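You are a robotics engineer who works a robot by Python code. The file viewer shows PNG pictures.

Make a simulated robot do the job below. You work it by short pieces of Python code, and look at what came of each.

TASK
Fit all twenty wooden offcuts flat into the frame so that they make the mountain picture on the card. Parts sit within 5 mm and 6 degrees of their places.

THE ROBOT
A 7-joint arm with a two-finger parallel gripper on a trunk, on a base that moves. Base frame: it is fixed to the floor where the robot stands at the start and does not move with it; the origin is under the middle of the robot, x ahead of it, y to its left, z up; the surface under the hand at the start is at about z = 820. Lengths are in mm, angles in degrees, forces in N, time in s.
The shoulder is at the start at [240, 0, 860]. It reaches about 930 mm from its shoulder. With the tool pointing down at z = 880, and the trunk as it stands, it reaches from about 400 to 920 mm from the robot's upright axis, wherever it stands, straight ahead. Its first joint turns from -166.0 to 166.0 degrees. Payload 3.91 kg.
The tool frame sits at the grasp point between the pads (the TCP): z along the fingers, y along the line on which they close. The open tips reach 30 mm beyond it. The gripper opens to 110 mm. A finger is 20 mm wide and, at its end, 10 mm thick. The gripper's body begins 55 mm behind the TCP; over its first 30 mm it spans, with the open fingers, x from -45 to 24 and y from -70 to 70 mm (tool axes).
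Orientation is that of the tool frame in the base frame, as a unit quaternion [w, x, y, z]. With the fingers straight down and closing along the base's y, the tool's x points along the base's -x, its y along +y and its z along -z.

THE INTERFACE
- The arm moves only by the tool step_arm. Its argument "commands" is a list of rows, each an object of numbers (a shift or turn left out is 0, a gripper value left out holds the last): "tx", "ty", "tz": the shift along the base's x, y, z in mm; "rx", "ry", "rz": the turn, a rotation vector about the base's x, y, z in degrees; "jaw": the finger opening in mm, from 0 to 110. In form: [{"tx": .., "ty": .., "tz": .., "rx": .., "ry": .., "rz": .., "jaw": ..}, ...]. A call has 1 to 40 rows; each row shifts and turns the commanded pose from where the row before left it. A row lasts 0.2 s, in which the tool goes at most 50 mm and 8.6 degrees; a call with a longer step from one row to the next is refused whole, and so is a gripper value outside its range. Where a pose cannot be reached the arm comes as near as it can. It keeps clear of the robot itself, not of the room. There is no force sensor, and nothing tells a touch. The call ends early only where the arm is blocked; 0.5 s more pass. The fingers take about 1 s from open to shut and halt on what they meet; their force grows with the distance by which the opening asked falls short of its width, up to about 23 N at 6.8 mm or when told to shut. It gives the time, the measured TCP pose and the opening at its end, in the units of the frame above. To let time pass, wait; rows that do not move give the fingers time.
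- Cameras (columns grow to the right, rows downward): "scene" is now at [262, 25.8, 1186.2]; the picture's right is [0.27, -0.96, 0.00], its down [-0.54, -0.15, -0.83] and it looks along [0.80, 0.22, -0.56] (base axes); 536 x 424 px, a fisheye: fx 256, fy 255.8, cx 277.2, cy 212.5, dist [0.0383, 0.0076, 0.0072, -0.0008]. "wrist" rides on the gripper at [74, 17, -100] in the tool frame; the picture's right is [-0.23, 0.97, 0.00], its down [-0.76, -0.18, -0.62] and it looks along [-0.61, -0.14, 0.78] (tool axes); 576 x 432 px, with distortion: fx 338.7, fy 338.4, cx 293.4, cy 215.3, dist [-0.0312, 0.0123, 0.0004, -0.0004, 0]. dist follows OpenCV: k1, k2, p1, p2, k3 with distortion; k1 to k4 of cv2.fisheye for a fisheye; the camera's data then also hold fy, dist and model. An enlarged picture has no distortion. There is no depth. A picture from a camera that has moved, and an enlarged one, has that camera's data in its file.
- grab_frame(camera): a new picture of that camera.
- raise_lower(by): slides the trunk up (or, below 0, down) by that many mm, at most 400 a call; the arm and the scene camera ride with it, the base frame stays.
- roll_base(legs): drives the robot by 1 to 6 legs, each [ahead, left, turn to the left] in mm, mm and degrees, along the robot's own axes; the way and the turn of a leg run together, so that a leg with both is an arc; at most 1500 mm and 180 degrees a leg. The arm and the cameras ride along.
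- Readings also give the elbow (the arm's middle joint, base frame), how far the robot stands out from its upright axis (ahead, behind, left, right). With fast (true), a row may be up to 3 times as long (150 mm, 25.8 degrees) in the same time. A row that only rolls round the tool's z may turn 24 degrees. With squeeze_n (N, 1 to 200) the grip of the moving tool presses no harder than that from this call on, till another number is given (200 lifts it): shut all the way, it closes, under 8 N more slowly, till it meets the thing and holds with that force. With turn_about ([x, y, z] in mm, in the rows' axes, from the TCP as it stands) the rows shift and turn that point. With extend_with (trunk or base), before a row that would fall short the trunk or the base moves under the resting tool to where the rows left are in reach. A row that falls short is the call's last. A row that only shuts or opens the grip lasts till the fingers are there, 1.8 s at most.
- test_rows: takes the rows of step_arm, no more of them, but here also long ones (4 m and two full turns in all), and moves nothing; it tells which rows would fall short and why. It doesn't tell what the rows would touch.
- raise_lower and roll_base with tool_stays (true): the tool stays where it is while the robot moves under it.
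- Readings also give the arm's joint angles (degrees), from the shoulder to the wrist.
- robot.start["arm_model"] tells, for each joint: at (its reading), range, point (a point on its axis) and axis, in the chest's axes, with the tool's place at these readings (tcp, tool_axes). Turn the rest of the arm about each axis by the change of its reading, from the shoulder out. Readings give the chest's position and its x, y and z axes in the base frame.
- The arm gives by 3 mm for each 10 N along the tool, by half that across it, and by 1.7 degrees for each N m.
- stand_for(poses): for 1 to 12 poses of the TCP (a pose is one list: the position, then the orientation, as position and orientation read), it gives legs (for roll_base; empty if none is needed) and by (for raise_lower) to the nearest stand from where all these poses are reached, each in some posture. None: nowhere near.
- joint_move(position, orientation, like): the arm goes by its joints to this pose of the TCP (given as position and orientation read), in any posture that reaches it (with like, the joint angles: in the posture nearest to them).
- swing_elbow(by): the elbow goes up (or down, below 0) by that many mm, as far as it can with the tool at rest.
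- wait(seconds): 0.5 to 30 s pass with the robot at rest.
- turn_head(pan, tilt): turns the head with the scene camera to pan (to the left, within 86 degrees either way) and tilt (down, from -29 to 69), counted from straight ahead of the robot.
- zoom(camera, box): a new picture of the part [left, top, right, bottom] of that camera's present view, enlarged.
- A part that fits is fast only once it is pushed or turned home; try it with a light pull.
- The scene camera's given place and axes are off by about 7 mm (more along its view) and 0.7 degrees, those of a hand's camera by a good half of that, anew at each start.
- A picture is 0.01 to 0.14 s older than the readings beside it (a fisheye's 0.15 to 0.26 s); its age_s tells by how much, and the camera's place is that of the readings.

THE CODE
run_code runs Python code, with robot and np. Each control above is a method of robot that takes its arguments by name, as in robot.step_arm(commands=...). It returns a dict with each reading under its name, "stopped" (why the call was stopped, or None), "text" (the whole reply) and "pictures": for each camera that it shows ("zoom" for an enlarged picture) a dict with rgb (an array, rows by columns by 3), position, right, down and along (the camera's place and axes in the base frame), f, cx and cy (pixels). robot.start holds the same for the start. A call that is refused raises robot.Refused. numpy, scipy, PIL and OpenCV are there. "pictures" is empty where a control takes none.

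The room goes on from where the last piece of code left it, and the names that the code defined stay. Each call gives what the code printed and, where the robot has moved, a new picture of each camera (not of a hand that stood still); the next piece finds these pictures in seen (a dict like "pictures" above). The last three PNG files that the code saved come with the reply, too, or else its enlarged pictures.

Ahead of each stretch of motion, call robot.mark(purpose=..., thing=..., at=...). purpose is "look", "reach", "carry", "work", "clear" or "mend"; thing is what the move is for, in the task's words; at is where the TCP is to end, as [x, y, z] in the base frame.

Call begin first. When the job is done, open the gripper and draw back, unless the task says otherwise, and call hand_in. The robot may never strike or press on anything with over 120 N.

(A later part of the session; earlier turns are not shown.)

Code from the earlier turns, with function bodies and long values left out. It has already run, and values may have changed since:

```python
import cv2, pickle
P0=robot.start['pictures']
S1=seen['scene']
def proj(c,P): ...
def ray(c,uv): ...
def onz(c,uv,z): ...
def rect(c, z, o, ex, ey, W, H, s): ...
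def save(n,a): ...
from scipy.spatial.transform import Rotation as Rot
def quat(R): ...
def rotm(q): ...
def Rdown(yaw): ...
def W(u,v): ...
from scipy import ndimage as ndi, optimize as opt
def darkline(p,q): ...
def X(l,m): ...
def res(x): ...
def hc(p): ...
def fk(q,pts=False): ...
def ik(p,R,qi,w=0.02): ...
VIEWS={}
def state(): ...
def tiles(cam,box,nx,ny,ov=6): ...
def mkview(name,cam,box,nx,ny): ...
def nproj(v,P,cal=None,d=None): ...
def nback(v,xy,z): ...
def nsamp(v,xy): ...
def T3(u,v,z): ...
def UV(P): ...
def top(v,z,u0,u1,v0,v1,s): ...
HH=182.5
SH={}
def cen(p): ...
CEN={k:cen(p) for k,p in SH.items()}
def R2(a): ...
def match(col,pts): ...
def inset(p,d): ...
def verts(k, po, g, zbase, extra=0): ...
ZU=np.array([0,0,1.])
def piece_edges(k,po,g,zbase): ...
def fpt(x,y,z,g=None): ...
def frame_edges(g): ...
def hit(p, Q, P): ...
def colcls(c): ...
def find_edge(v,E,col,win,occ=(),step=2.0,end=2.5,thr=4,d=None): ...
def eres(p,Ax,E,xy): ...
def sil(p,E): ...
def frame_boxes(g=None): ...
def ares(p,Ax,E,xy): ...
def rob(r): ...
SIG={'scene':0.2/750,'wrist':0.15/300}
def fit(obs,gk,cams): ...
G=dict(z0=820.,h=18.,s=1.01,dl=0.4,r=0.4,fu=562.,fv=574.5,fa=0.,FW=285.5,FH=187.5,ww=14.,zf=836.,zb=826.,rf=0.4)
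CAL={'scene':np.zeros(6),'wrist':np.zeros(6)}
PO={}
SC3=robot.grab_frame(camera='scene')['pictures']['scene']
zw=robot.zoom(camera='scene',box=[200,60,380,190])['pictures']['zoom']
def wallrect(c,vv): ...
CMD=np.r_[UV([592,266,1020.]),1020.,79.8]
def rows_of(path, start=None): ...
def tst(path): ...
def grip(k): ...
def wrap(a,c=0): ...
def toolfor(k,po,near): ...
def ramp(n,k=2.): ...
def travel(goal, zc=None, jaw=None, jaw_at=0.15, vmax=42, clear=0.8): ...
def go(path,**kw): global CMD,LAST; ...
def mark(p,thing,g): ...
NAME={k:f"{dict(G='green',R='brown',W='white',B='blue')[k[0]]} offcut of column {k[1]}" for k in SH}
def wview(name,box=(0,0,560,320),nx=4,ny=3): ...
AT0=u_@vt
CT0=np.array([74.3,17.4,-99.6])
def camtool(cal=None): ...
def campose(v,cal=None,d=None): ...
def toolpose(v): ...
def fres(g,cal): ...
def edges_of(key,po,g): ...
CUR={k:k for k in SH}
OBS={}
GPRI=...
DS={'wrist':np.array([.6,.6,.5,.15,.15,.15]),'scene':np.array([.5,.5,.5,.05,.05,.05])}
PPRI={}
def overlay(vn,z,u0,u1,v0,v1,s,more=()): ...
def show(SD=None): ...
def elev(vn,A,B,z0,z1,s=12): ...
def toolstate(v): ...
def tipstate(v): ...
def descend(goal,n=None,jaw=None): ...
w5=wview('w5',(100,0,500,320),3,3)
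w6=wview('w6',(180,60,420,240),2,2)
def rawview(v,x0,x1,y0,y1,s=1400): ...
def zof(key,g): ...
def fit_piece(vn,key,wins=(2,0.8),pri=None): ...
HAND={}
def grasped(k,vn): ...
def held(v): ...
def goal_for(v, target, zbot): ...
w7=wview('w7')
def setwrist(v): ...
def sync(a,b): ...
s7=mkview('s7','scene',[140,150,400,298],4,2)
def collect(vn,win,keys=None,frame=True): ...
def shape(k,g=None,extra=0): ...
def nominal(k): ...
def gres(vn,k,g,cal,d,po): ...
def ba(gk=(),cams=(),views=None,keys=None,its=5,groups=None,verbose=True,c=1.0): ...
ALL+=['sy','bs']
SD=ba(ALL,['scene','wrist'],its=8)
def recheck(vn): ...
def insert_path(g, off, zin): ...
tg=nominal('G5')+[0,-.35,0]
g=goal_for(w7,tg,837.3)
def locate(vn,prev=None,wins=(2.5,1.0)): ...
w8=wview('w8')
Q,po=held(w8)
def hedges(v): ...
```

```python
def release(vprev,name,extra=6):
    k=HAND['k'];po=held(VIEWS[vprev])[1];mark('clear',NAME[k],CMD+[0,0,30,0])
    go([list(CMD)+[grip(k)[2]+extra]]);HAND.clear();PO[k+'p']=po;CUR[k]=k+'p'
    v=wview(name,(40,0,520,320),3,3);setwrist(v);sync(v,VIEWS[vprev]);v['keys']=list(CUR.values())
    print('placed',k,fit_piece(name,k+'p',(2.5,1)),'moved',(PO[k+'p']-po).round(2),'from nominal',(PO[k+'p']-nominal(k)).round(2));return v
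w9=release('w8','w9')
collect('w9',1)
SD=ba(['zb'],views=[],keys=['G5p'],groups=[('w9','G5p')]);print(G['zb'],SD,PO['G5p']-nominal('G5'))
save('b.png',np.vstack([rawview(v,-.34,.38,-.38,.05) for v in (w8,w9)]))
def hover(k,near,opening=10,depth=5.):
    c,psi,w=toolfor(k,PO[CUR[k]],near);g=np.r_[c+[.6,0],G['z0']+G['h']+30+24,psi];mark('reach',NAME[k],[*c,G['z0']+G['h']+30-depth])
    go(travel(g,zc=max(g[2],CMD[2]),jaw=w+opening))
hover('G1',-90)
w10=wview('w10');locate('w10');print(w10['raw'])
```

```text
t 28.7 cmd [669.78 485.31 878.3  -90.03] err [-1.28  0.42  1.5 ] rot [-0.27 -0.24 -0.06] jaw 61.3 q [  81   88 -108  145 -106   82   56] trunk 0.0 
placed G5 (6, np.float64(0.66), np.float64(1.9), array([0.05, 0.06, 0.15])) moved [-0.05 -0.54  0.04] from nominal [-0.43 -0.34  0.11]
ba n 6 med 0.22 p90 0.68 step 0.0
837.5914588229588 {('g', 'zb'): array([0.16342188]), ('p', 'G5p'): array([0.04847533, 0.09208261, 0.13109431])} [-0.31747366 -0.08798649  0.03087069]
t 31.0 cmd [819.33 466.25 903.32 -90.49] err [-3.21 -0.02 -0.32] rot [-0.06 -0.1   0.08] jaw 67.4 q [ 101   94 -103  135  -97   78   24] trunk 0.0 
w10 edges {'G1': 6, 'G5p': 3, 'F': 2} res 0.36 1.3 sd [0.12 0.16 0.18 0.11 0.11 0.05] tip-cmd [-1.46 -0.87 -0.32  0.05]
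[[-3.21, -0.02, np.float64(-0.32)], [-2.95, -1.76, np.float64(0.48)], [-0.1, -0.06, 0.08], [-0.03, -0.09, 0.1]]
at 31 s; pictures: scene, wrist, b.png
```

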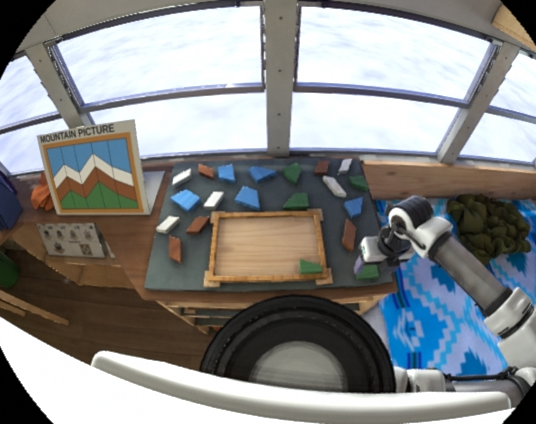

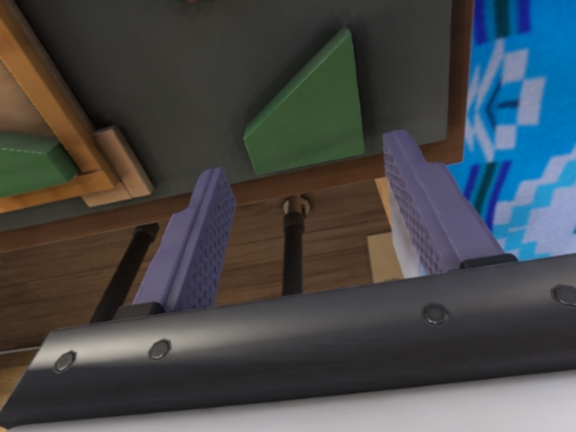

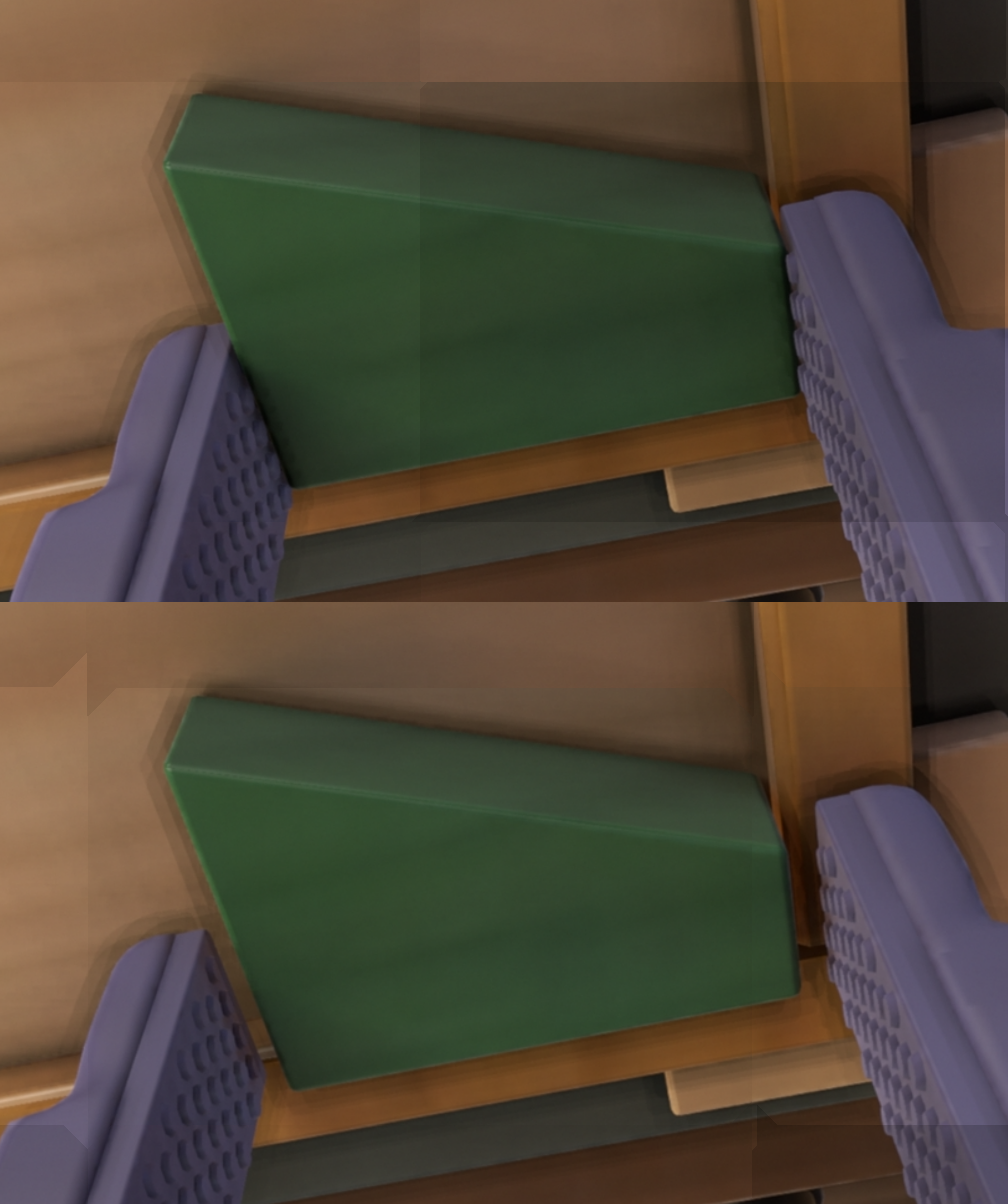

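```python
G['zb']=837.7;GPRI['zb']=(838,1.5)
for k in [q for q in OBS if q[0]=='w9']: OBS.pop(k)
w9['d']=w8['d'].copy();collect('w9',1.)
s10=mkview('s10','scene',[140,150,400,298],4,2);s10['d']=np.zeros(6);collect('s10',2)
SD=ba(ALL+['zb'],['scene','wrist'],its=8);show();print({n:np.r_[UV(v['d'][:3]),v['d'][2:]].round(2) for n,v in VIEWS.items() if n!='tmp'})
print(PO['G5p']-nominal('G5'))
def refine(vn,keys):
    # view and the named pieces together, against all that has been seen of them
    gr=[q for q in OBS if q[0]==vn or q[1] in keys];return ba(views=[vn],keys=keys,groups=gr,verbose=False,its=6)
def pick(k,hv,depth,gap=7,shift=0.):
    v=VIEWS[hv];refine(hv,[CUR[k]]);ts=tipstate(v);c,psi,w=toolfor(k,PO[CUR[k]],CMD[3]);want=np.r_[c,G['z0']+G['h']-depth+30,psi];goal=CMD+want-ts
    mark('reach',NAME[k],goal);go(descend(goal,jaw=w+gap)+[list(goal)+[w-5.5]])
    vn=k+'_grip';u=wview(vn,(40,0,520,320),3,3);setwrist(u)
    t0=np.r_[T3(*(toolstate(v)[0]-v['cmd']+CMD)[:3])];u['d']=np.r_[t0-u['pa'],v['d'][3:]];u['pri']=(u['d'].copy(),np.array([.4,.4,.35,.12,.12,.12]))
    key=k+'g';PO[key]=PO[CUR[k]].copy();del CUR[k];u['keys']=list(CUR.values())+[key]
    for win in (2.5,1):
        collect(vn,win);gr=[q for q in OBS if q[0]==vn];SD=ba(views=[vn],keys=[key],groups=gr,verbose=False,its=6)
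    HAND.update(k=k,vn=vn,key=key,pose=np.r_[PO[key],0,0,0]);r=gres(vn,key,G,CAL,u['d'],PO[key])
    HAND['depth']=G['z0']+G['h']+30-tipstate(u)[2]
    print('grip',k,'width',round(w,1),'edges',{b:len(OBS[a,b]) for a,b in gr},'res',np.median(abs(r)).round(2),abs(r).max().round(1),'moved',(PO[key]-PO[k]).round(2),'depth',HAND['depth'].round(2),'tip-cmd',(tipstate(u)-CMD).round(2))
    return u
u=pick('G1','w10',5.5)
save('b.png',overlay('G1_grip',849,760,900,430,540,9))
```

```text
ba n 479 med 0.33 p90 1.35 step 0.008
{'z0': 832.14, 'h': 17.381, 's': 0.988, 'dl': 0.503, 'r': 0.454, 'fu': 559.12, 'fv': 567.224, 'fa': -0.089, 'FW': 276.246, 'FH': 181.312, 'ww': 13.766, 'zf': 844.115, 'zb': 837.685, 'rf': 0.438, 'e': 1.018, 'tz': 29.907, 'hw': 9.729, 'sy': 1.004, 'bs': 0.023}
cal {'scene': array([-4.65,  2.09, 11.75, -0.02,  0.5 , -0.24]), 'wrist': array([-4.5 , -0.93,  0.96,  0.19, -0.15, -0.02])} [ 75.44  13.05 -98.26]
{'s3': array([ 0.27,  0.06,  0.16, -0.01,  0.01, -0.1 ]), 'w3': array([-0.19,  0.  ,  0.02, -0.02, -0.03,  0.02]), 's4': array([-0.26, -0.02, -0.13,  0.  , -0.01,  0.04]), 'w4': array([-0.27,  0.22,  0.05, -0.08, -0.06, -0.07]), 'w5': array([ 0.33, -0.09,  0.34, -0.02, -0.03, -0.01]), 'w6': array([ 0.29, -0.11,  0.18, -0.02, -0.01,  0.01]), 'w7': array([ 0.25, -0.03,  0.08, -0.03, -0.01,  0.06]), 's7': array([ 0.09,  0.04, -0.11,  0.  ,  0.01,  0.03]), 'w8': array([ 0.08,  0.25, -0.12,  0.02,  0.03,  0.09]), 'w9': array([-0.14,  0.04, -0.15, -0.01, -0.03,  0.02]), 'w10': array([ 0.  , -0.39, -0.16, -0.01, -0.03,  0.03]), 's10': array([-0.15, -0.08,  0.04,  0.  , -0.01,  0.03])}
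[-0.36619364 -0.38153084  0.03637312]
t 33.7 cmd [820.15 467.18 874.18 -90.63] err [-1.39 -0.13 -0.78] rot [-0.06 -0.1  -0.04] jaw 56.6 q [ 101   92 -106  134 -100   77   25] trunk 5.0 
grip G1 width 57.1 edges {'R3': 2, 'G5p': 1, 'G1g': 6} res 0.25 1.6 moved [0.52 0.41 0.02] depth 6.23 tip-cmd [-0.89 -0.39 -0.89  0.1 ]
at 34 s; pictures: scene, wrist, b.png
```

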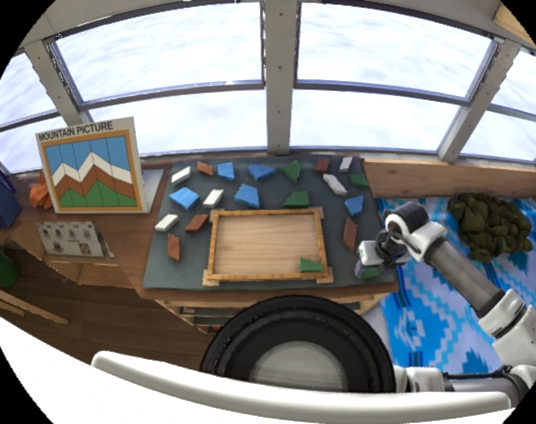

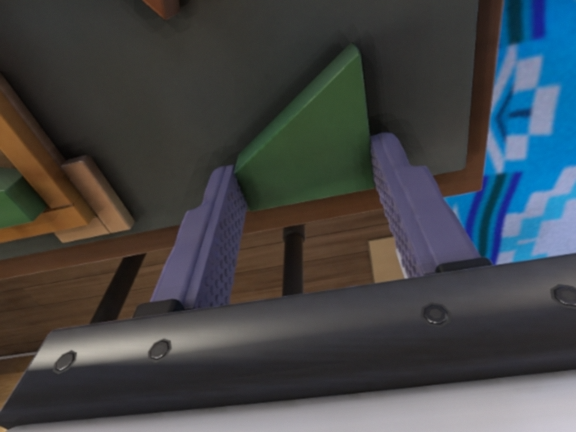

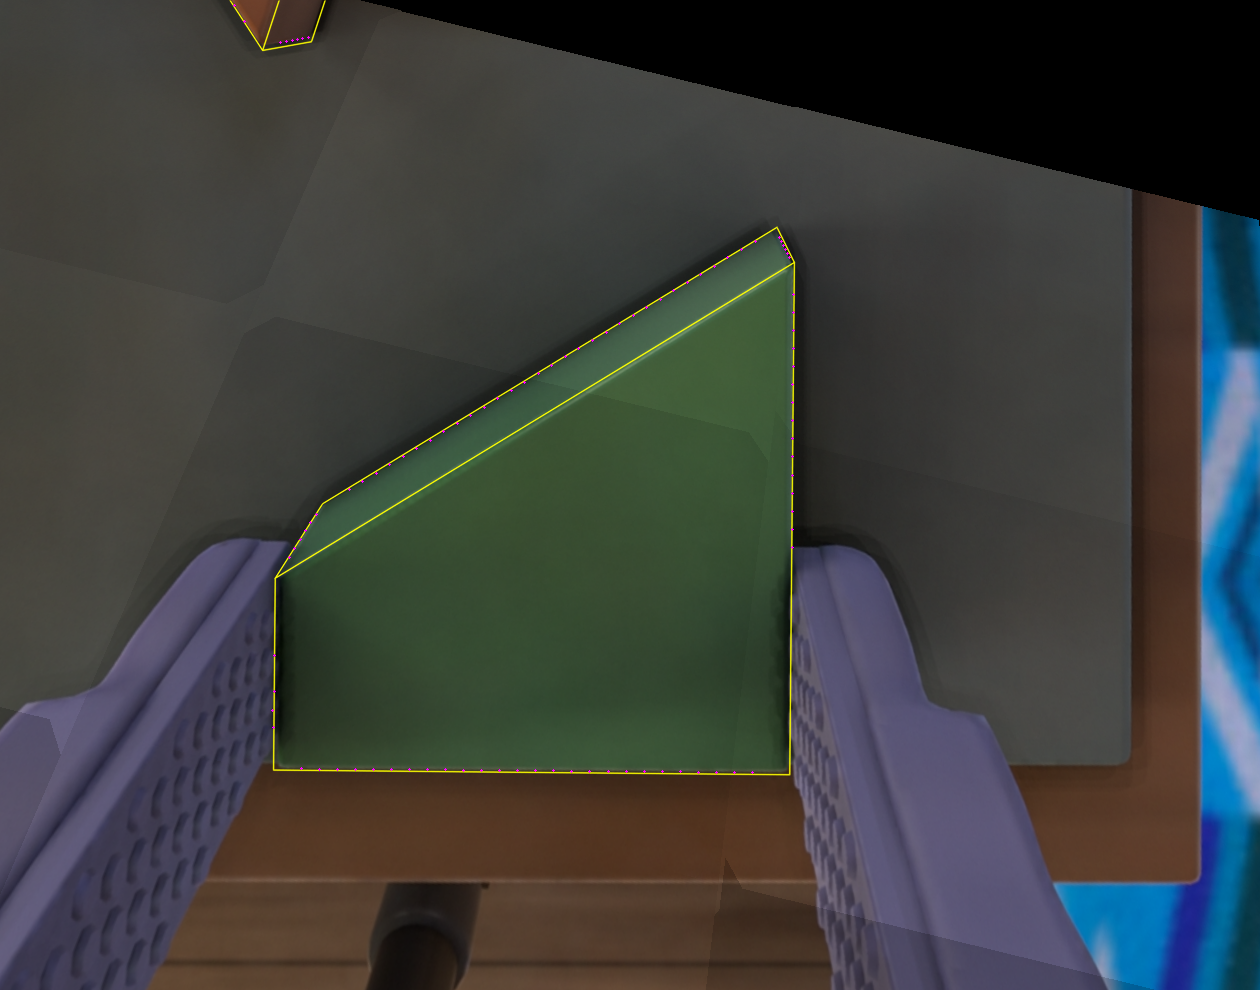

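```python
def carry(tg,off,zh=862.,turn=0):
    k=HAND['k'];u=VIEWS[HAND['vn']];g=goal_for(u,tg+[off[0],off[1],0],zh);g[3]+=turn
    mark('carry',NAME[k],g-[off[0],off[1],zh-G['zb'],0]);go(travel(g,zc=g[2]+6))
    vn=k+'_over';v=wview(vn);locate(vn,wins=(3,1));recheck(vn);Q,po=held(v);print('held - target',(po-tg).round(2),'z',Q[:4,2].round(2));return v
def pic(vn,k,z=850,s=6,R=(110,85)):
    v=VIEWS[vn];c=nominal(k);save('b.png',overlay(vn,z,c[0]-R[0],c[0]+R[0],c[1]-R[1],c[1]+R[1],s,hedges(v) if HAND else ()))
tg=nominal('G1')+[0,-.35,0];v=carry(tg,(1.2,1.2));pic('G1_over','G1',844)
```

```text
t 37.1 cmd [451.97 490.87 904.04 -90.2 ] err [-1.47  0.63  0.36] rot [-0.14  0.21  0.05] jaw 56.6 q [  35   86 -100  143 -100   88   98] trunk 5.0 
G1_over edges {'R1': 3, 'F': 2} res 0.33 3.3 sd [0.22 0.21 0.33 0.12 0.12 0.07] tip-cmd [-0.14  0.32 -0.15  0.13]
in hand (6, np.float64(0.35), np.float64(5.2), array([0.05, 0.08, 0.12, 0.14, 0.43, 0.34])) shift [ 0.01 -0.02  0.13  0.01 -0.01 -0.06]
held - target [1.92 1.92 0.03] z [862.92 862.55 862.58 862.93]
at 37 s; pictures: scene, wrist, b.png
```

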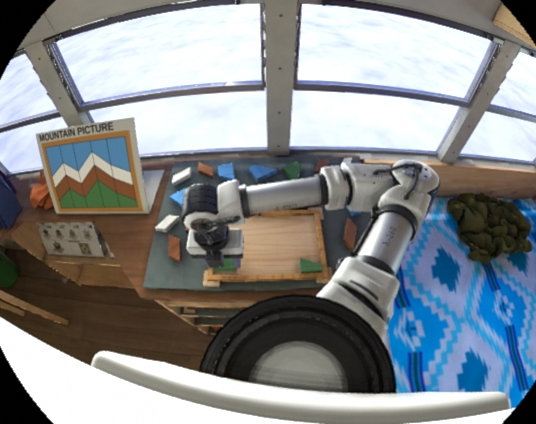

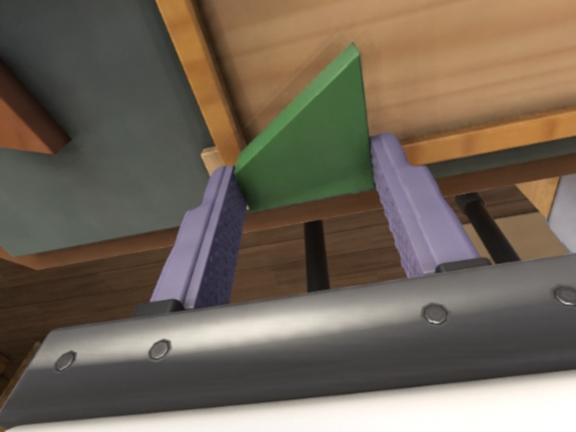

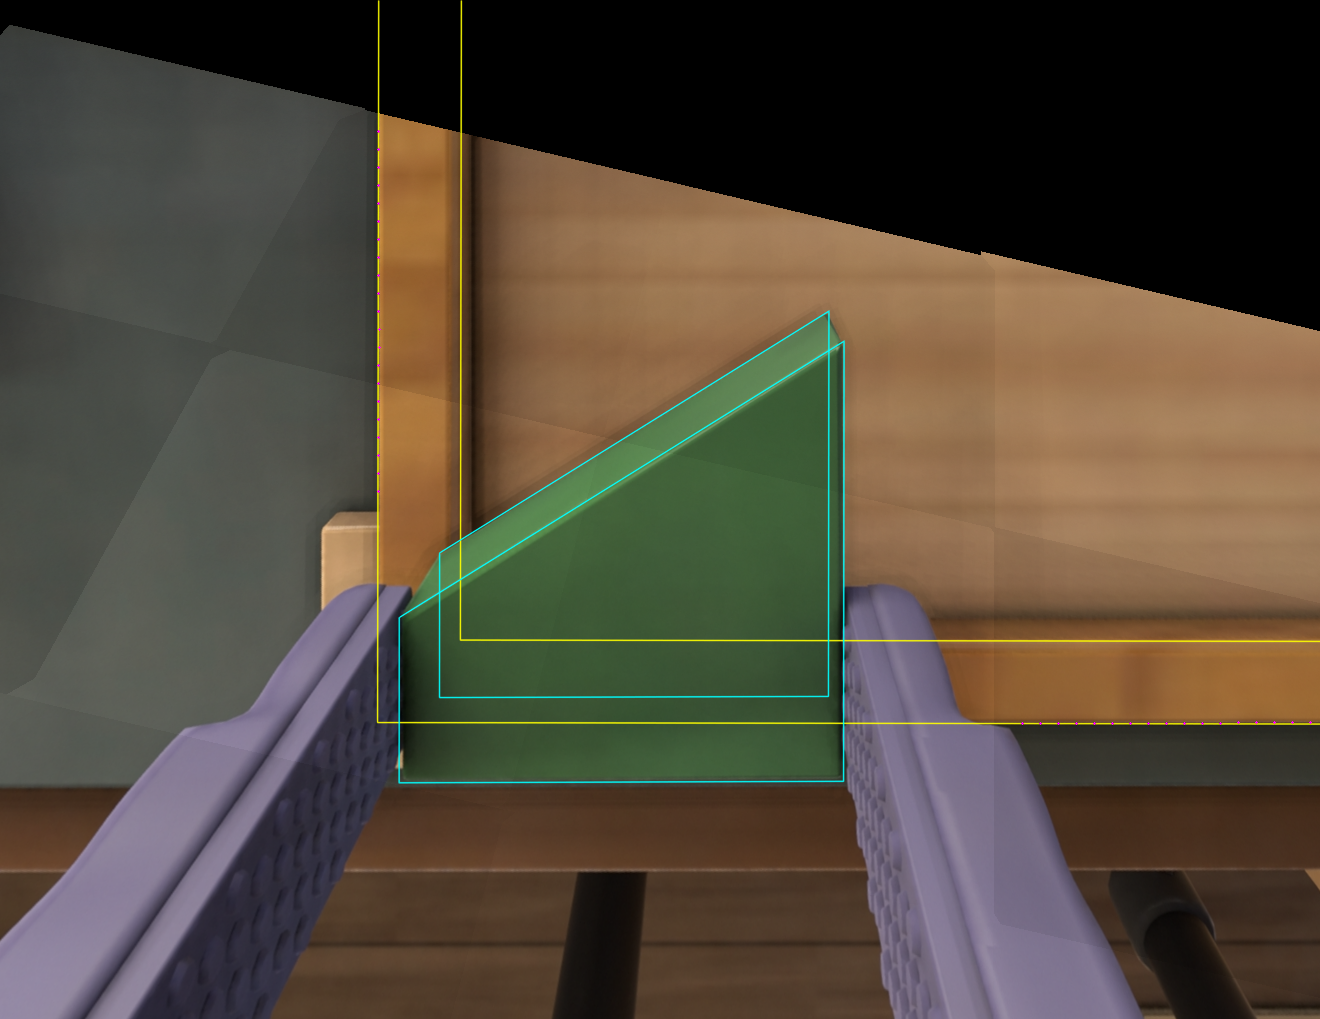

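```python
def lower(tg,off,zbot,zin=3.0):
    k=HAND['k'];g=goal_for(VIEWS[k+'_over'],tg,zbot);mark('carry',NAME[k],g);go(insert_path(g,off,g[2]+zin))
    return check_in(tg,k+'_in',k+'_over')
def check_in(tg,vn,prev):
    v=wview(vn);setwrist(v);a=VIEWS[prev];t0=T3(*(toolstate(a)[0]-a['cmd']+CMD)[:3]);v['d']=np.r_[t0-v['pa'],a['d'][3:]];v['pri']=(v['d'].copy(),np.array([.5,.5,.5,.15,.15,.15]))
    locate(vn);recheck(vn);Q,po=held(v);print('held - target',(po-tg).round(2),'above floor',(Q[:4,2]-G['zb']).round(2),'tips over tops',(tipstate(v)[2]-30-G['zb']-G['h']).round(2));return v
v=lower(tg,(1.2,1.2),G['zb']+.3);pic('G1_in','G1',844)
```

```text
t 38.7 cmd [450.05 488.95 879.28 -90.23] err [-0.24 -1.44 -0.38] rot [ 0.    0.   -0.03] jaw 56.6 q [  34   84 -104  142 -105   86   99] trunk 5.0 
G1_in edges {'R1': 3, 'F': 2} res 0.51 3.8 sd [0.23 0.17 0.31 0.12 0.12 0.08] tip-cmd [0.19 0.05 0.   0.15]
in hand (6, np.float64(0.31), np.float64(4.0), array([0.06, 0.08, 0.11, 0.13, 0.42, 0.28])) shift [ 0.08 -0.02  0.16 -0.05  0.09 -0.27]
held - target [ 0.32 -0.27  0.03] above floor [0.64 0.22 0.3  0.67] tips over tops -5.78
at 39 s; pictures: scene, wrist, b.png
```

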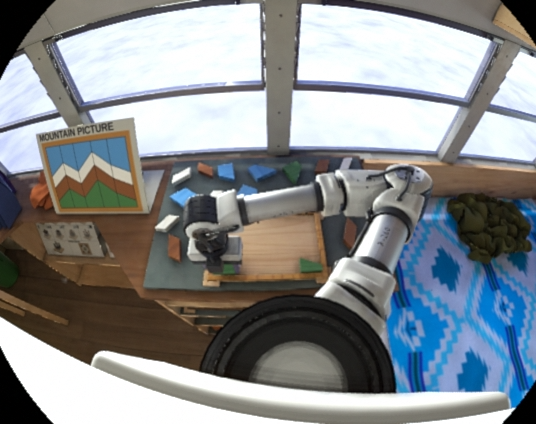

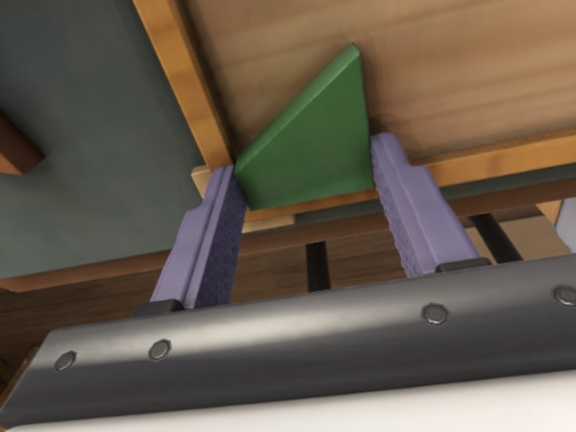

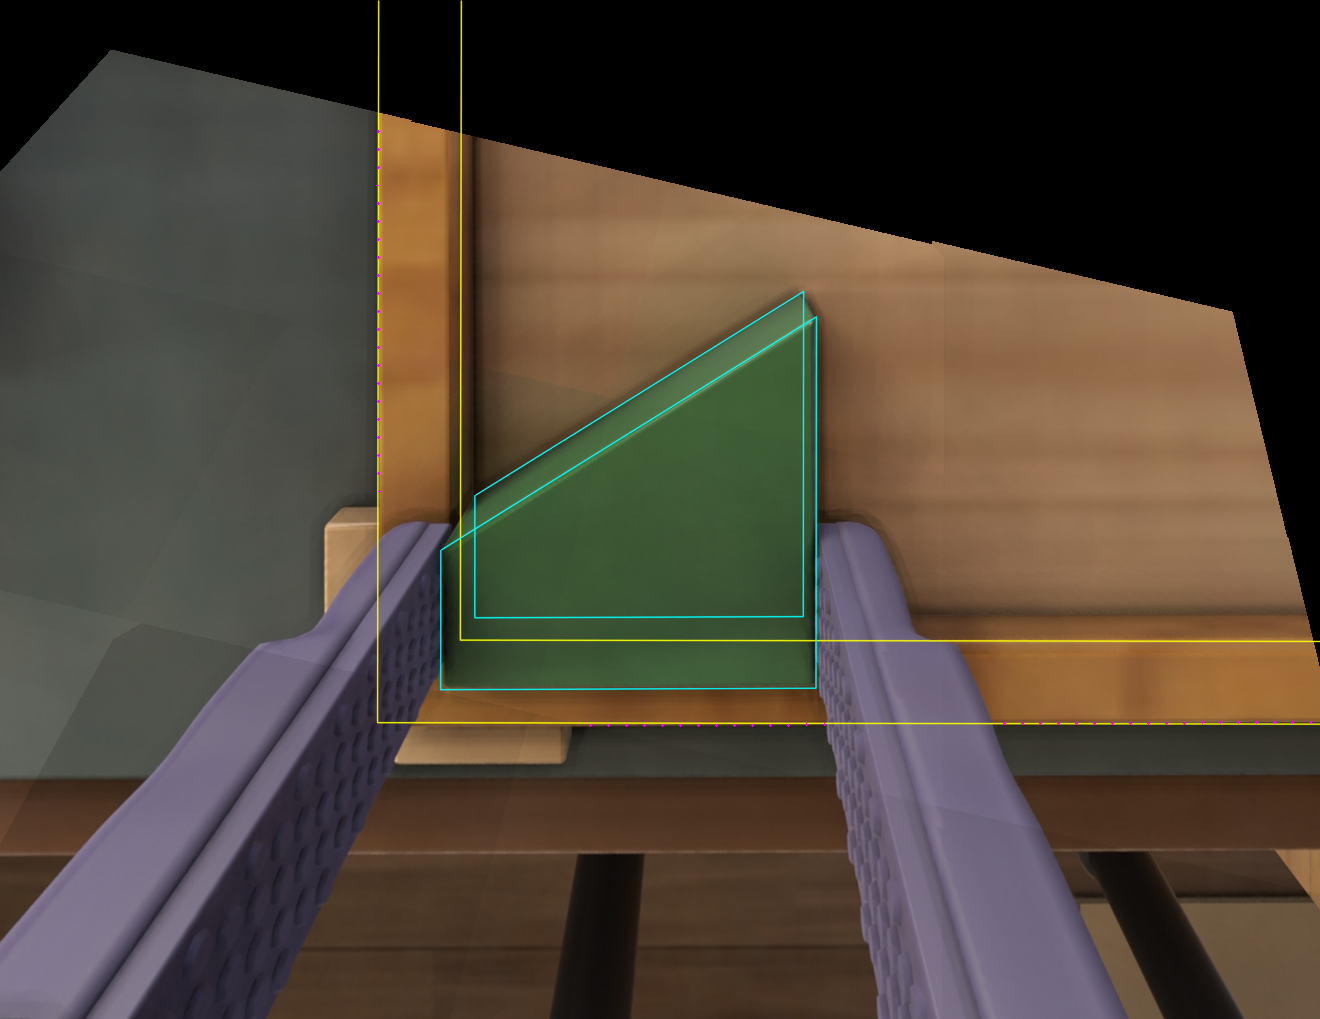

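```python
v=release('G1_in','G1_rel');collect('G1_rel',1)
zz=robot.zoom(camera='scene',box=[70,110,170,230])['pictures']['zoom'];save('a.png',cv2.resize(zz['rgb'],None,fx=2,fy=2));ZZ=zz
def pdist(A,B):
    # signed gap between convex polygons (separating axis)
    best=-1e9
    for P,Q in ((A,B),(B,A)):
        e=np.roll(P,-1,0)-P;n=np.c_[e[:,1],-e[:,0]];n/=np.linalg.norm(n,axis=1,keepdims=True)
        if ((P.mean(0)-P[0])@n[0])>0:n=-n
        best=max(best,((Q@n.T).min(0)-(P*n).sum(1)).max())
    return best
def poly(k,po): return shape(k)@R2(po[2]).T+po[:2]
def box(c,psi,x0,x1,y0,y1): return np.array([[-x0,y0],[-x1,y0],[-x1,y1],[-x0,y1]])@R2(psi).T+c
def j7(c,z,psi):
    p=np.r_[R2(-49.8)@(T3(*c,0)[:2]-[555.1,-167.4]),z-1160];q,e=ik(p,Rdown(psi-79.8),np.array([50,90,-100,110,-100,80,0.]),w=.001)
    return q[6]
def psirange(c):
    p=np.r_[R2(-49.8)@(T3(*c,0)[:2]-[555.1,-167.4]),890-1160];q,e=ik(p,Rdown(-30-79.8),np.array([50,90,-100,110,-100,80,0.]));return -30+q[6]-170,-30+q[6]+170
for k in CUR:
    if CUR[k]!=k: continue
    c,psi,w=toolfor(k,PO[k],0);F=[box(c,psi,-10,10,s*(w/2+3.5),s*(w/2+13.5)) for s in (-1,1)]
    gp=sorted((round(min(pdist(f,poly(j,PO[CUR[j]])) for f in F),1),j) for j in CUR if j!=k)[0];gf=min(pdist(f,UV(b[:4])) for f in F for b in frame_boxes())
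    c2,_,_=toolfor(k,nominal(k),0);s=f'{k} {PO[k].round()} finger gap {gp} frame {gf:.1f} range {np.round(psirange(c))} {np.round(psirange(c2))}'
    for p in (psi,wrap(psi+180)):
        B=np.r_[box(c,p,-45,24,-70,70),box(c,p,50,105,-8,42)];s+=f'\n     psi {p:.0f} -> {wrap(p-PO[k][2]):.0f}  umin {B[:,0].min():.0f} vmax {B[:,1].max():.0f} at u {B[B[:,1].argmax(),0]:.0f}'
    print(s)
```

```text
t 39.5 cmd [450.05 488.95 879.28 -90.23] err [-0.33 -1.49 -0.38] rot [ 0.    0.   -0.03] jaw 63.4 q [  34   84 -104  142 -105   86   99] trunk 5.0 
placed G1 (6, np.float64(0.5), np.float64(1.9), array([0.04, 0.06, 0.09])) moved [ 0.11 -0.08  0.14] from nominal [ 0.44 -0.69  0.16]
G2 [ 864.  784. -173.] finger gap (np.float64(31.7), 'W3') frame 125.0 range [-251.   89.] [-171.  169.]
     psi -83 -> 90  umin 789 vmax 895 at u 890
     psi 97 -> -90  umin 786 vmax 839 at u 925
G3 [ 649.  830. -149.] finger gap (np.float64(10.7), 'B3') frame 136.8 range [-229.  111.] [-181.  159.]
     psi -59 -> 90  umin 576 vmax 951 at u 630
     psi 121 -> -90  umin 565 vmax 914 at u 685
G4 [654. 707.  90.] finger gap (np.float64(26.8), 'G3') frame -0.7 range [-215.  125.] [-193.  147.]
     psi 0 -> -90  umin 549 vmax 780 at u 699
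     psi -180 -> 90  umin 609 vmax 780 at u 678
R1 [ 304.  556. -113.] finger gap (np.float64(37.6), 'R2') frame 72.2 range [-160.  180.] [-169.  171.]
     psi -81 -> 32  umin 231 vmax 666 at u 329
     psi 99 -> -148  umin 228 vmax 611 at u 366
R2 [361. 633.  90.] finger gap (np.float64(28.5), 'B5') frame 14.7 range [-175.  165.] [-176.  164.]
     psi 61 -> -29  umin 273 vmax 706 at u 322
     psi -119 -> 151  umin 278 vmax 728 at u 405
R3 [ 791.  587. -147.] finger gap (np.float64(56.4), 'B4') frame 49.2 range [-229.  111.] [-186.  154.]
     psi 72 -> -141  umin 717 vmax 651 at u 738
     psi -108 -> 39  umin 710 vmax 689 at u 816
R4 [356. 847.   7.] finger gap (np.float64(20.9), 'B2') frame 144.9 range [-210.  130.] [-196.  144.]
     psi -29 -> -36  umin 260 vmax 935 at u 285
     psi 151 -> 144  umin 282 vmax 930 at u 351
R5 [749. 850. -89.] finger gap (np.float64(26.2), 'W4') frame 170.5 range [-242.   98.] [-205.  135.]
     psi 69 -> 159  umin 673 vmax 917 at u 700
     psi -111 -> -21  umin 668 vmax 951 at u 779
W1 [275. 824.   5.] finger gap (np.float64(35.4), 'B5') frame 173.3 range [-205.  135.] [-174.  166.]
     psi 37 -> 32  umin 166 vmax 907 at u 269
     psi -143 -> -148  umin 197 vmax 894 at u 252
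W2 [266. 637.  80.] finger gap (np.float64(14.7), 'R1') frame 113.4 range [-172.  168.] [-181.  159.]
     psi 51 -> -29  umin 167 vmax 716 at u 239
     psi -129 -> 151  umin 183 vmax 724 at u 325
W3 [ 778.  767. -105.] finger gap (np.float64(32.5), 'G2') frame 76.0 range [-237.  103.] [-190.  150.]
     psi -66 -> 39  umin 704 vmax 880 at u 773
     psi 114 -> -141  umin 695 vmax 837 at u 823
W4 [833. 859. -80.] finger gap (np.float64(29.5), 'R5') frame 212.4 range [-256.   84.] [-199.  141.]
     psi 63 -> 144  umin 749 vmax 930 at u 791
     psi -117 -> -36  umin 751 vmax 956 at u 873
W5 [399. 721. -94.] finger gap (np.float64(12.9), 'B5') frame 27.7 range [-190.  150.] [-207.  133.]
     psi 64 -> 159  umin 316 vmax 792 at u 355
     psi -116 -> -21  umin 317 vmax 819 at u 437
B1 [506. 727.  65.] finger gap (np.float64(24.9), 'B3') frame 15.7 range [-200.  140.] [-181.  159.]
     psi -25 -> -90  umin 409 vmax 813 at u 430
     psi 155 -> 90  umin 436 vmax 812 at u 496
B2 [429. 833.  10.] finger gap (np.float64(5.5), 'R4') frame 145.2 range [-210.  130.] [-187.  153.]
     psi -80 -> -90  umin 354 vmax 944 at u 451
     psi 100 -> 90  umin 351 vmax 889 at u 489
B3 [541. 828. 121.] finger gap (np.float64(37.9), 'B1') frame 113.5 range [-216.  124.] [-195.  145.]
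     psi 31 -> -90  umin 420 vmax 910 at u 534
     psi -149 -> 90  umin 457 vmax 900 at u 516
B4 [827. 684. 106.] finger gap (np.float64(12.1), 'W3') frame 99.2 range [-237.  103.] [-203.  137.]
     psi 16 -> -90  umin 710 vmax 759 at u 846
     psi -164 -> 90  umin 760 vmax 753 at u 826
B5 [ 308.  727. -126.] finger gap (np.float64(30.4), 'W2') frame 102.9 range [-187.  153.] [-210.  130.]
     psi -36 -> 90  umin 219 vmax 823 at u 248
     psi 144 -> -90  umin 231 vmax 811 at u 313
at 40 s; pictures: scene, wrist, a.png
```

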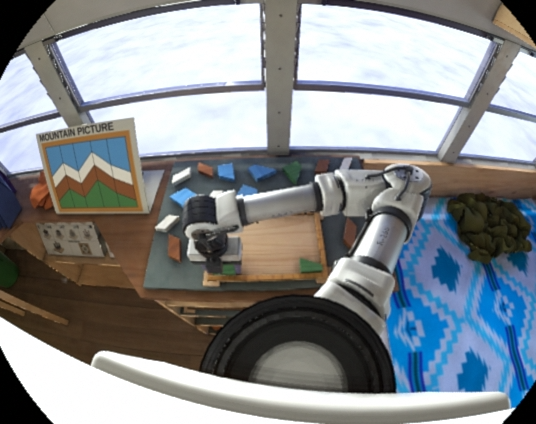

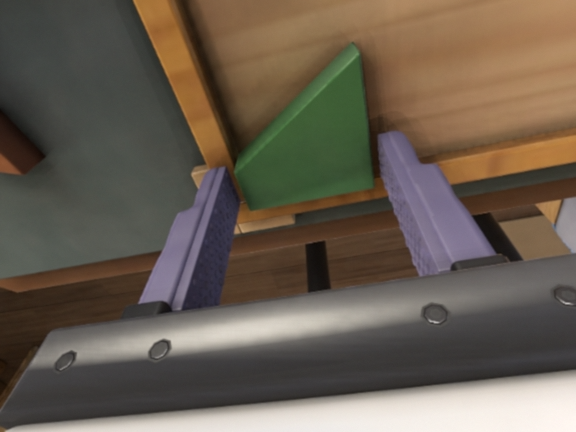

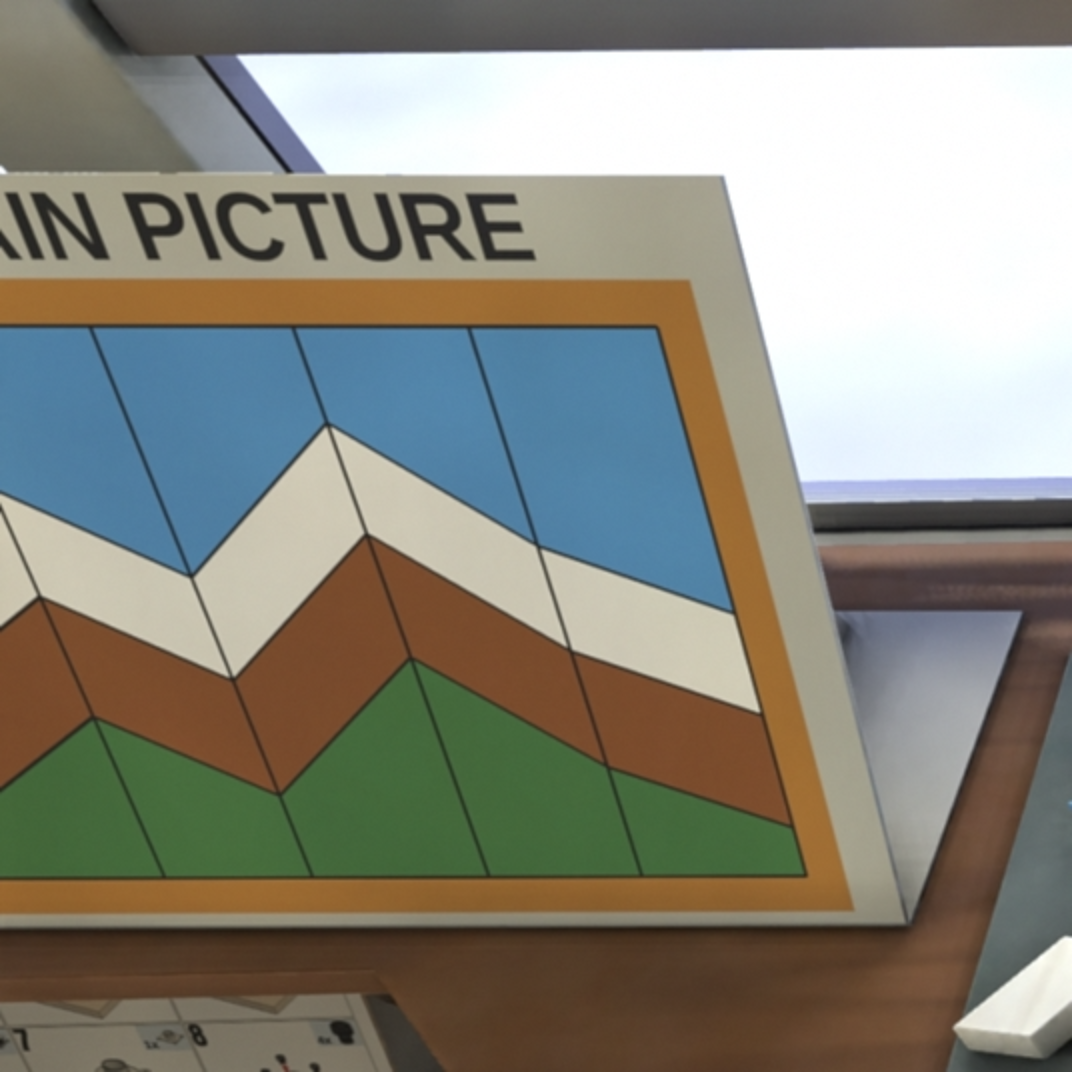

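```python
def calray(c,uv):
    v={'cam':'scene','position':c['position'],'A':np.array([c['right'],c['down'],c['along']]),'d':np.zeros(6)};p,A=campose(v)
    d=ray(c,uv)[0]@v['A'].T@A;return p,d/np.linalg.norm(d)
def atz(c,uv,z): p,d=calray(c,uv);P=p+d*(z-p[2])/d[2];return np.r_[UV(P),P[2]].round(1)
def tri(*rs):
    M=sum(np.eye(3)-np.outer(d,d) for p,d in rs);P=np.linalg.solve(M,sum((np.eye(3)-np.outer(d,d))@p for p,d in rs));return np.r_[UV(P),P[2]].round(1),[np.linalg.norm(np.cross(P-p,d)).round(1) for p,d in rs]
print('card foot',atz(ZZ,(453,461),829),atz(ZZ,(511,306),829))
print('card top',tri(calray(ZZ,(362,88.5)),calray(S1,(302.5,144.5)),calray(P0['scene'],(57.5,132))))
print('post foot',atz(zw,(228,377),828),'post screw',tri(calray(SC3,proj(SC3,T3(793,940,1250.-285)*0+T3(604,940,1250-(993-900)))),calray(zw,(232,116)))if 0 else '')
# post edge from the two stands
for vv in (915,925,935):
    out=[]
    for c,uv in ((P0['scene'],(204.5,150)),(zw,(268,190))):
        p,d=calray(c,uv);P=p+d*(vv-UV(p)[1])/UV(d)[1];out.append(np.r_[UV(P),P[2]].round())
    print(vv,out)
zs=robot.zoom(camera='scene',box=[300,125,400,185])['pictures']['zoom'];save('a.png',cv2.resize(zs['rgb'],None,fx=2,fy=2))
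def hover(k,near,opening=10,depth=5.):
    c,psi,w=toolfor(k,PO[CUR[k]],near);g=np.r_[c+[.8,0],G['z0']+G['h']+30+24,psi];mark('reach',NAME[k],[*c,G['z0']+G['h']+30-depth])
    go(travel(g,zc=max(g[2],CMD[2]),jaw=w+opening));vn=k+'_hov';v=wview(vn);locate(vn,wins=(3,1));return v
v=hover('G2',-83)
```

```text
card foot [188.5 685.3 829. ] [195.6 872.4 829. ]
card top (array([ 187.6,  843.6, 1081.5]), [np.float64(1.1), np.float64(2.4), np.float64(2.1)])
post foot [602.5 921.  828. ] post screw 
915 [array([614., 915., 888.]), array([ 641.,  915., 1087.])]
925 [array([619., 925., 884.]), array([ 642.,  925., 1082.])]
935 [array([625., 935., 880.]), array([ 643.,  935., 1077.])]
t 44.1 cmd [862.11 785.6  903.52 -82.95] err [-0.96  0.84 -0.02] rot [-0.05  0.15 -0.4 ] jaw 59.6 q [ 52  88 -97  72 -89  83   3] trunk 5.0 
G2_hov edges {'G2': 3, 'G4': 4, 'R5': 3, 'W3': 2, 'W4': 4, 'B4': 4, 'F': 1} res 0.52 1.5 sd [0.07 0.09 0.13 0.07 0.05 0.03] tip-cmd [-1.5  -0.42  0.54 -0.22]
at 44 s; pictures: scene, wrist, a.png
```

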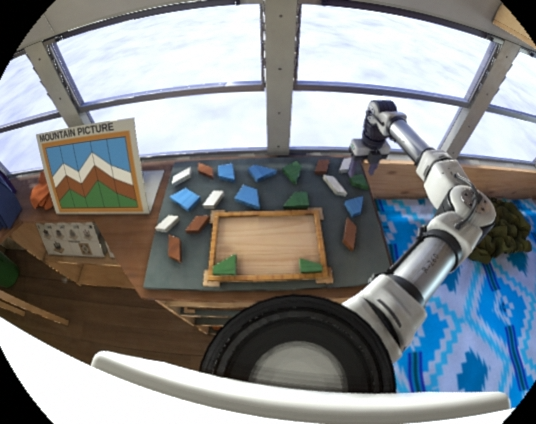

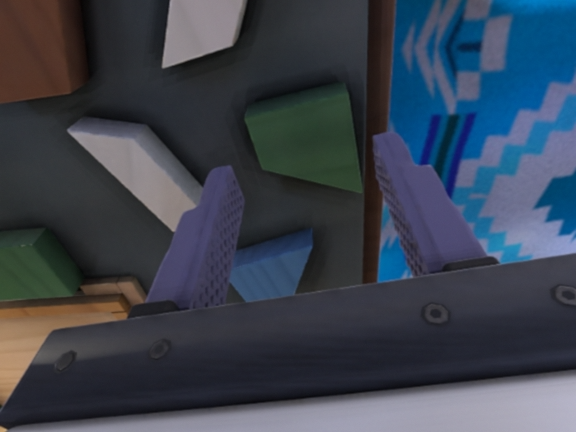

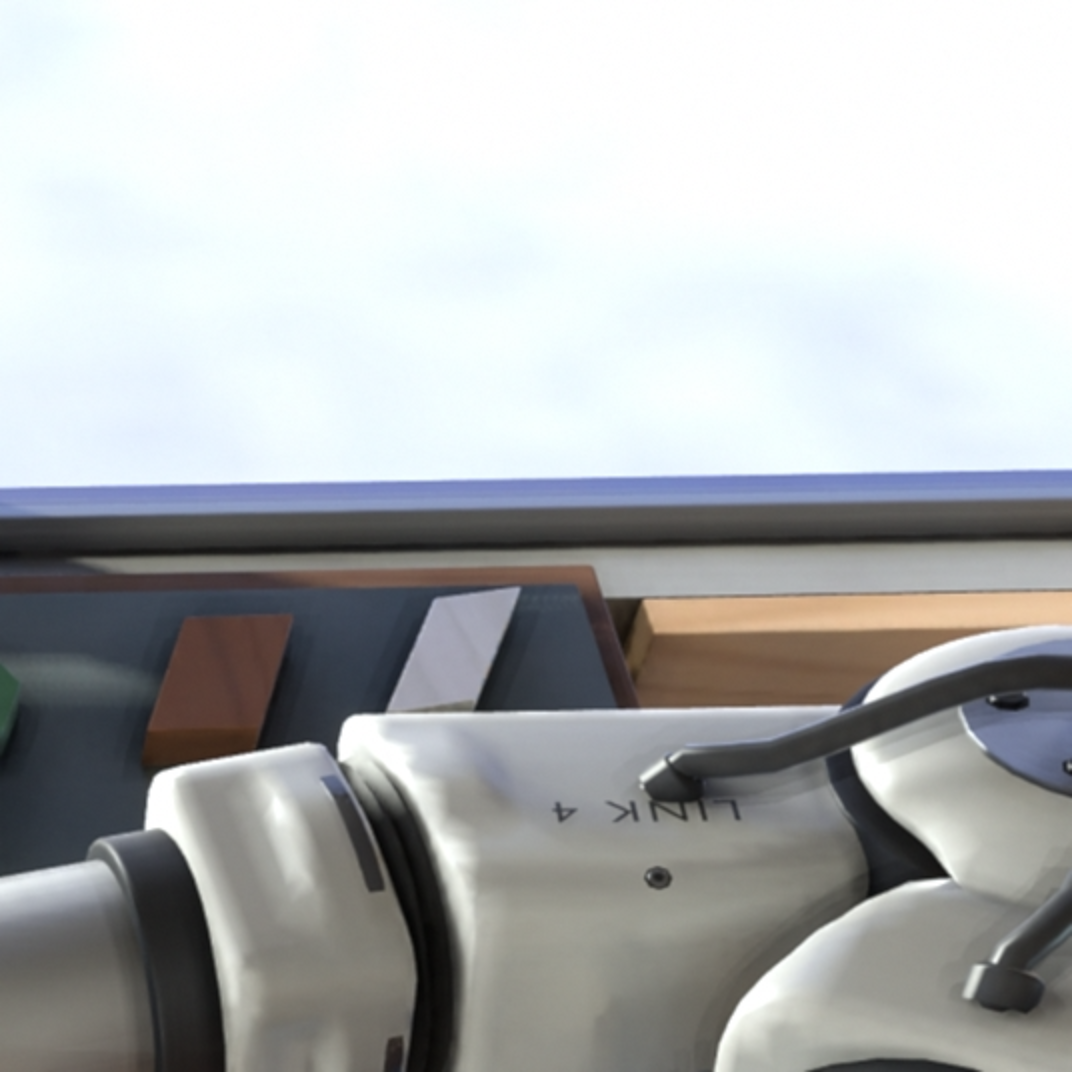

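```python
u=pick('G2','G2_hov',4.5)
save('a.png',overlay('G2_grip',849,790,930,730,840,8))
```

```text
t 46.7 cmd [862.76 785.97 874.52 -82.59] err [-1.32  0.98  0.38] rot [-0.26  0.25  0.  ] jaw 48.2 q [ 52  86 -98  71 -90  81   2] trunk 5.0 
grip G2 width 49.1 edges {'G4': 2, 'R5': 2, 'W3': 3, 'W4': 4, 'B4': 3, 'G2g': 4} res 0.21 1.5 moved [ 0.62 -0.14  0.13] depth 4.49 tip-cmd [-1.03 -0.67  0.52 -0.03]
at 47 s; pictures: scene, wrist, a.png
```

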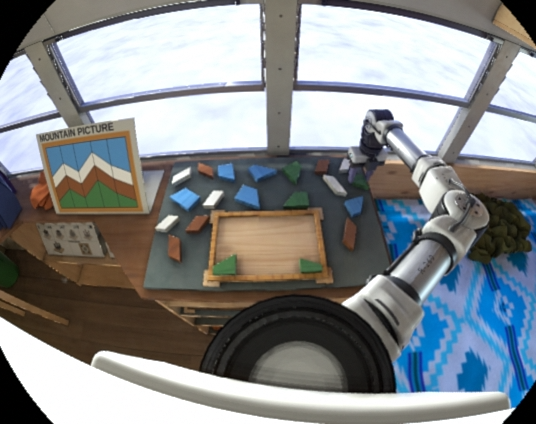

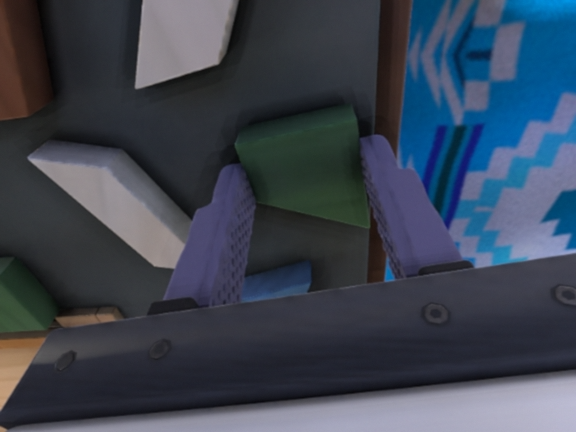

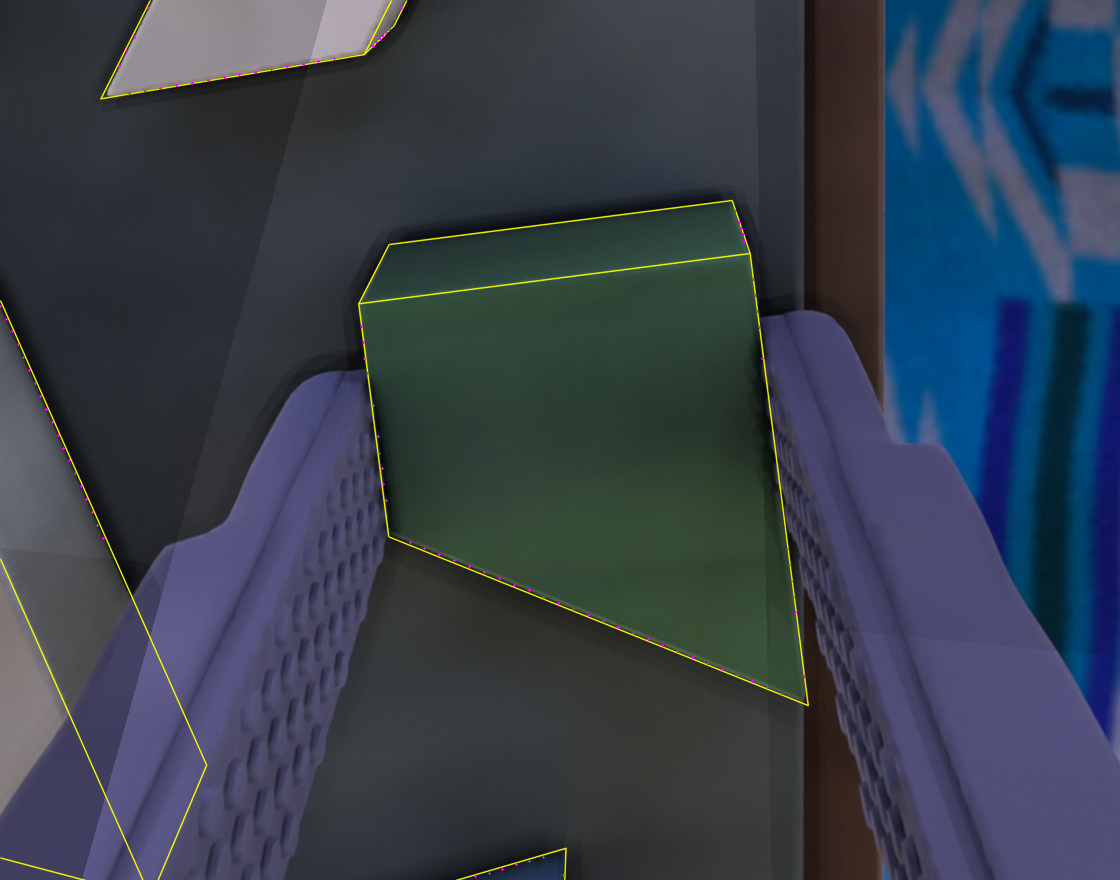

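```python
def gaps(k,po):
    P=poly(k,po);out={}
    for j,key in CUR.items():
        if j!=k and len(key)>2 and key[2]=='p':
            d=pdist(P,poly(j,PO[key]))
            if d<8: out[j]=d
    q=(P-[G['fu'],G['fv']])@R2(G['fa'])
    for n,d in (('left',q[:,0].min()+G['FW']/2),('right',G['FW']/2-q[:,0].max()),('near',q[:,1].min()+G['FH']/2),('far',G['FH']/2-q[:,1].max())):
        if d<8: out[n]=d
    return out
def gp(k,po): return {a:round(float(b),2) for a,b in gaps(k,po).items()}
def target(k,want,gmin=0.45):
    # the pose nearest to nominal+want that keeps gmin from all that is there (or the best gap there is)
    n=nominal(k);best=None
    def cost(x):
        g=np.array(list(gaps(k,n+x).values()) or [9]);return 30*np.sum(np.maximum(0,gmin-g)**2)+.05*np.sum((x[:2]-want)**2)+3*x[2]**2
    s=opt.minimize(cost,np.zeros(3),method='Nelder-Mead',options=dict(xatol=1e-3,fatol=1e-6,initial_simplex=np.r_[np.zeros((1,3)),np.diag([.5,.5,.1])]))
    print('target',k,s.x.round(2),gp(k,n+s.x));return n+s.x
tg=target('G2',(-1,-1));v=carry(tg,(1.3,1.0));pic('G2_over','G2',850)
```

```text
target G2 [-0.06 -0.26  0.  ] {'G1': 0.45, 'near': 0.45}
t 52.3 cmd [506.09 498.95 904.38  90.  ] err [-0.72  1.13  0.32] rot [-0.02 -0.26 -0.25] jaw 48.2 q [  45   92 -103  145  -99   82  -90] trunk 5.0 
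G2_over edges {'R2': 2, 'G5p': 3, 'G1p': 3, 'F': 3} res 0.61 4.2 sd [0.19 0.12 0.13 0.06 0.11 0.05] tip-cmd [ 0.42  1.31 -0.06 -0.22]
in hand (6, np.float64(0.42), np.float64(3.4), array([0.06, 0.08, 0.2 , 0.12, 0.39, 0.35])) shift [ 0.02  0.14  0.12 -0.07  0.32 -0.09]
held - target [ 2.49  2.84 -0.19] z [861.52 861.35 861.33 861.48]
at 52 s; pictures: scene, wrist, b.png
```

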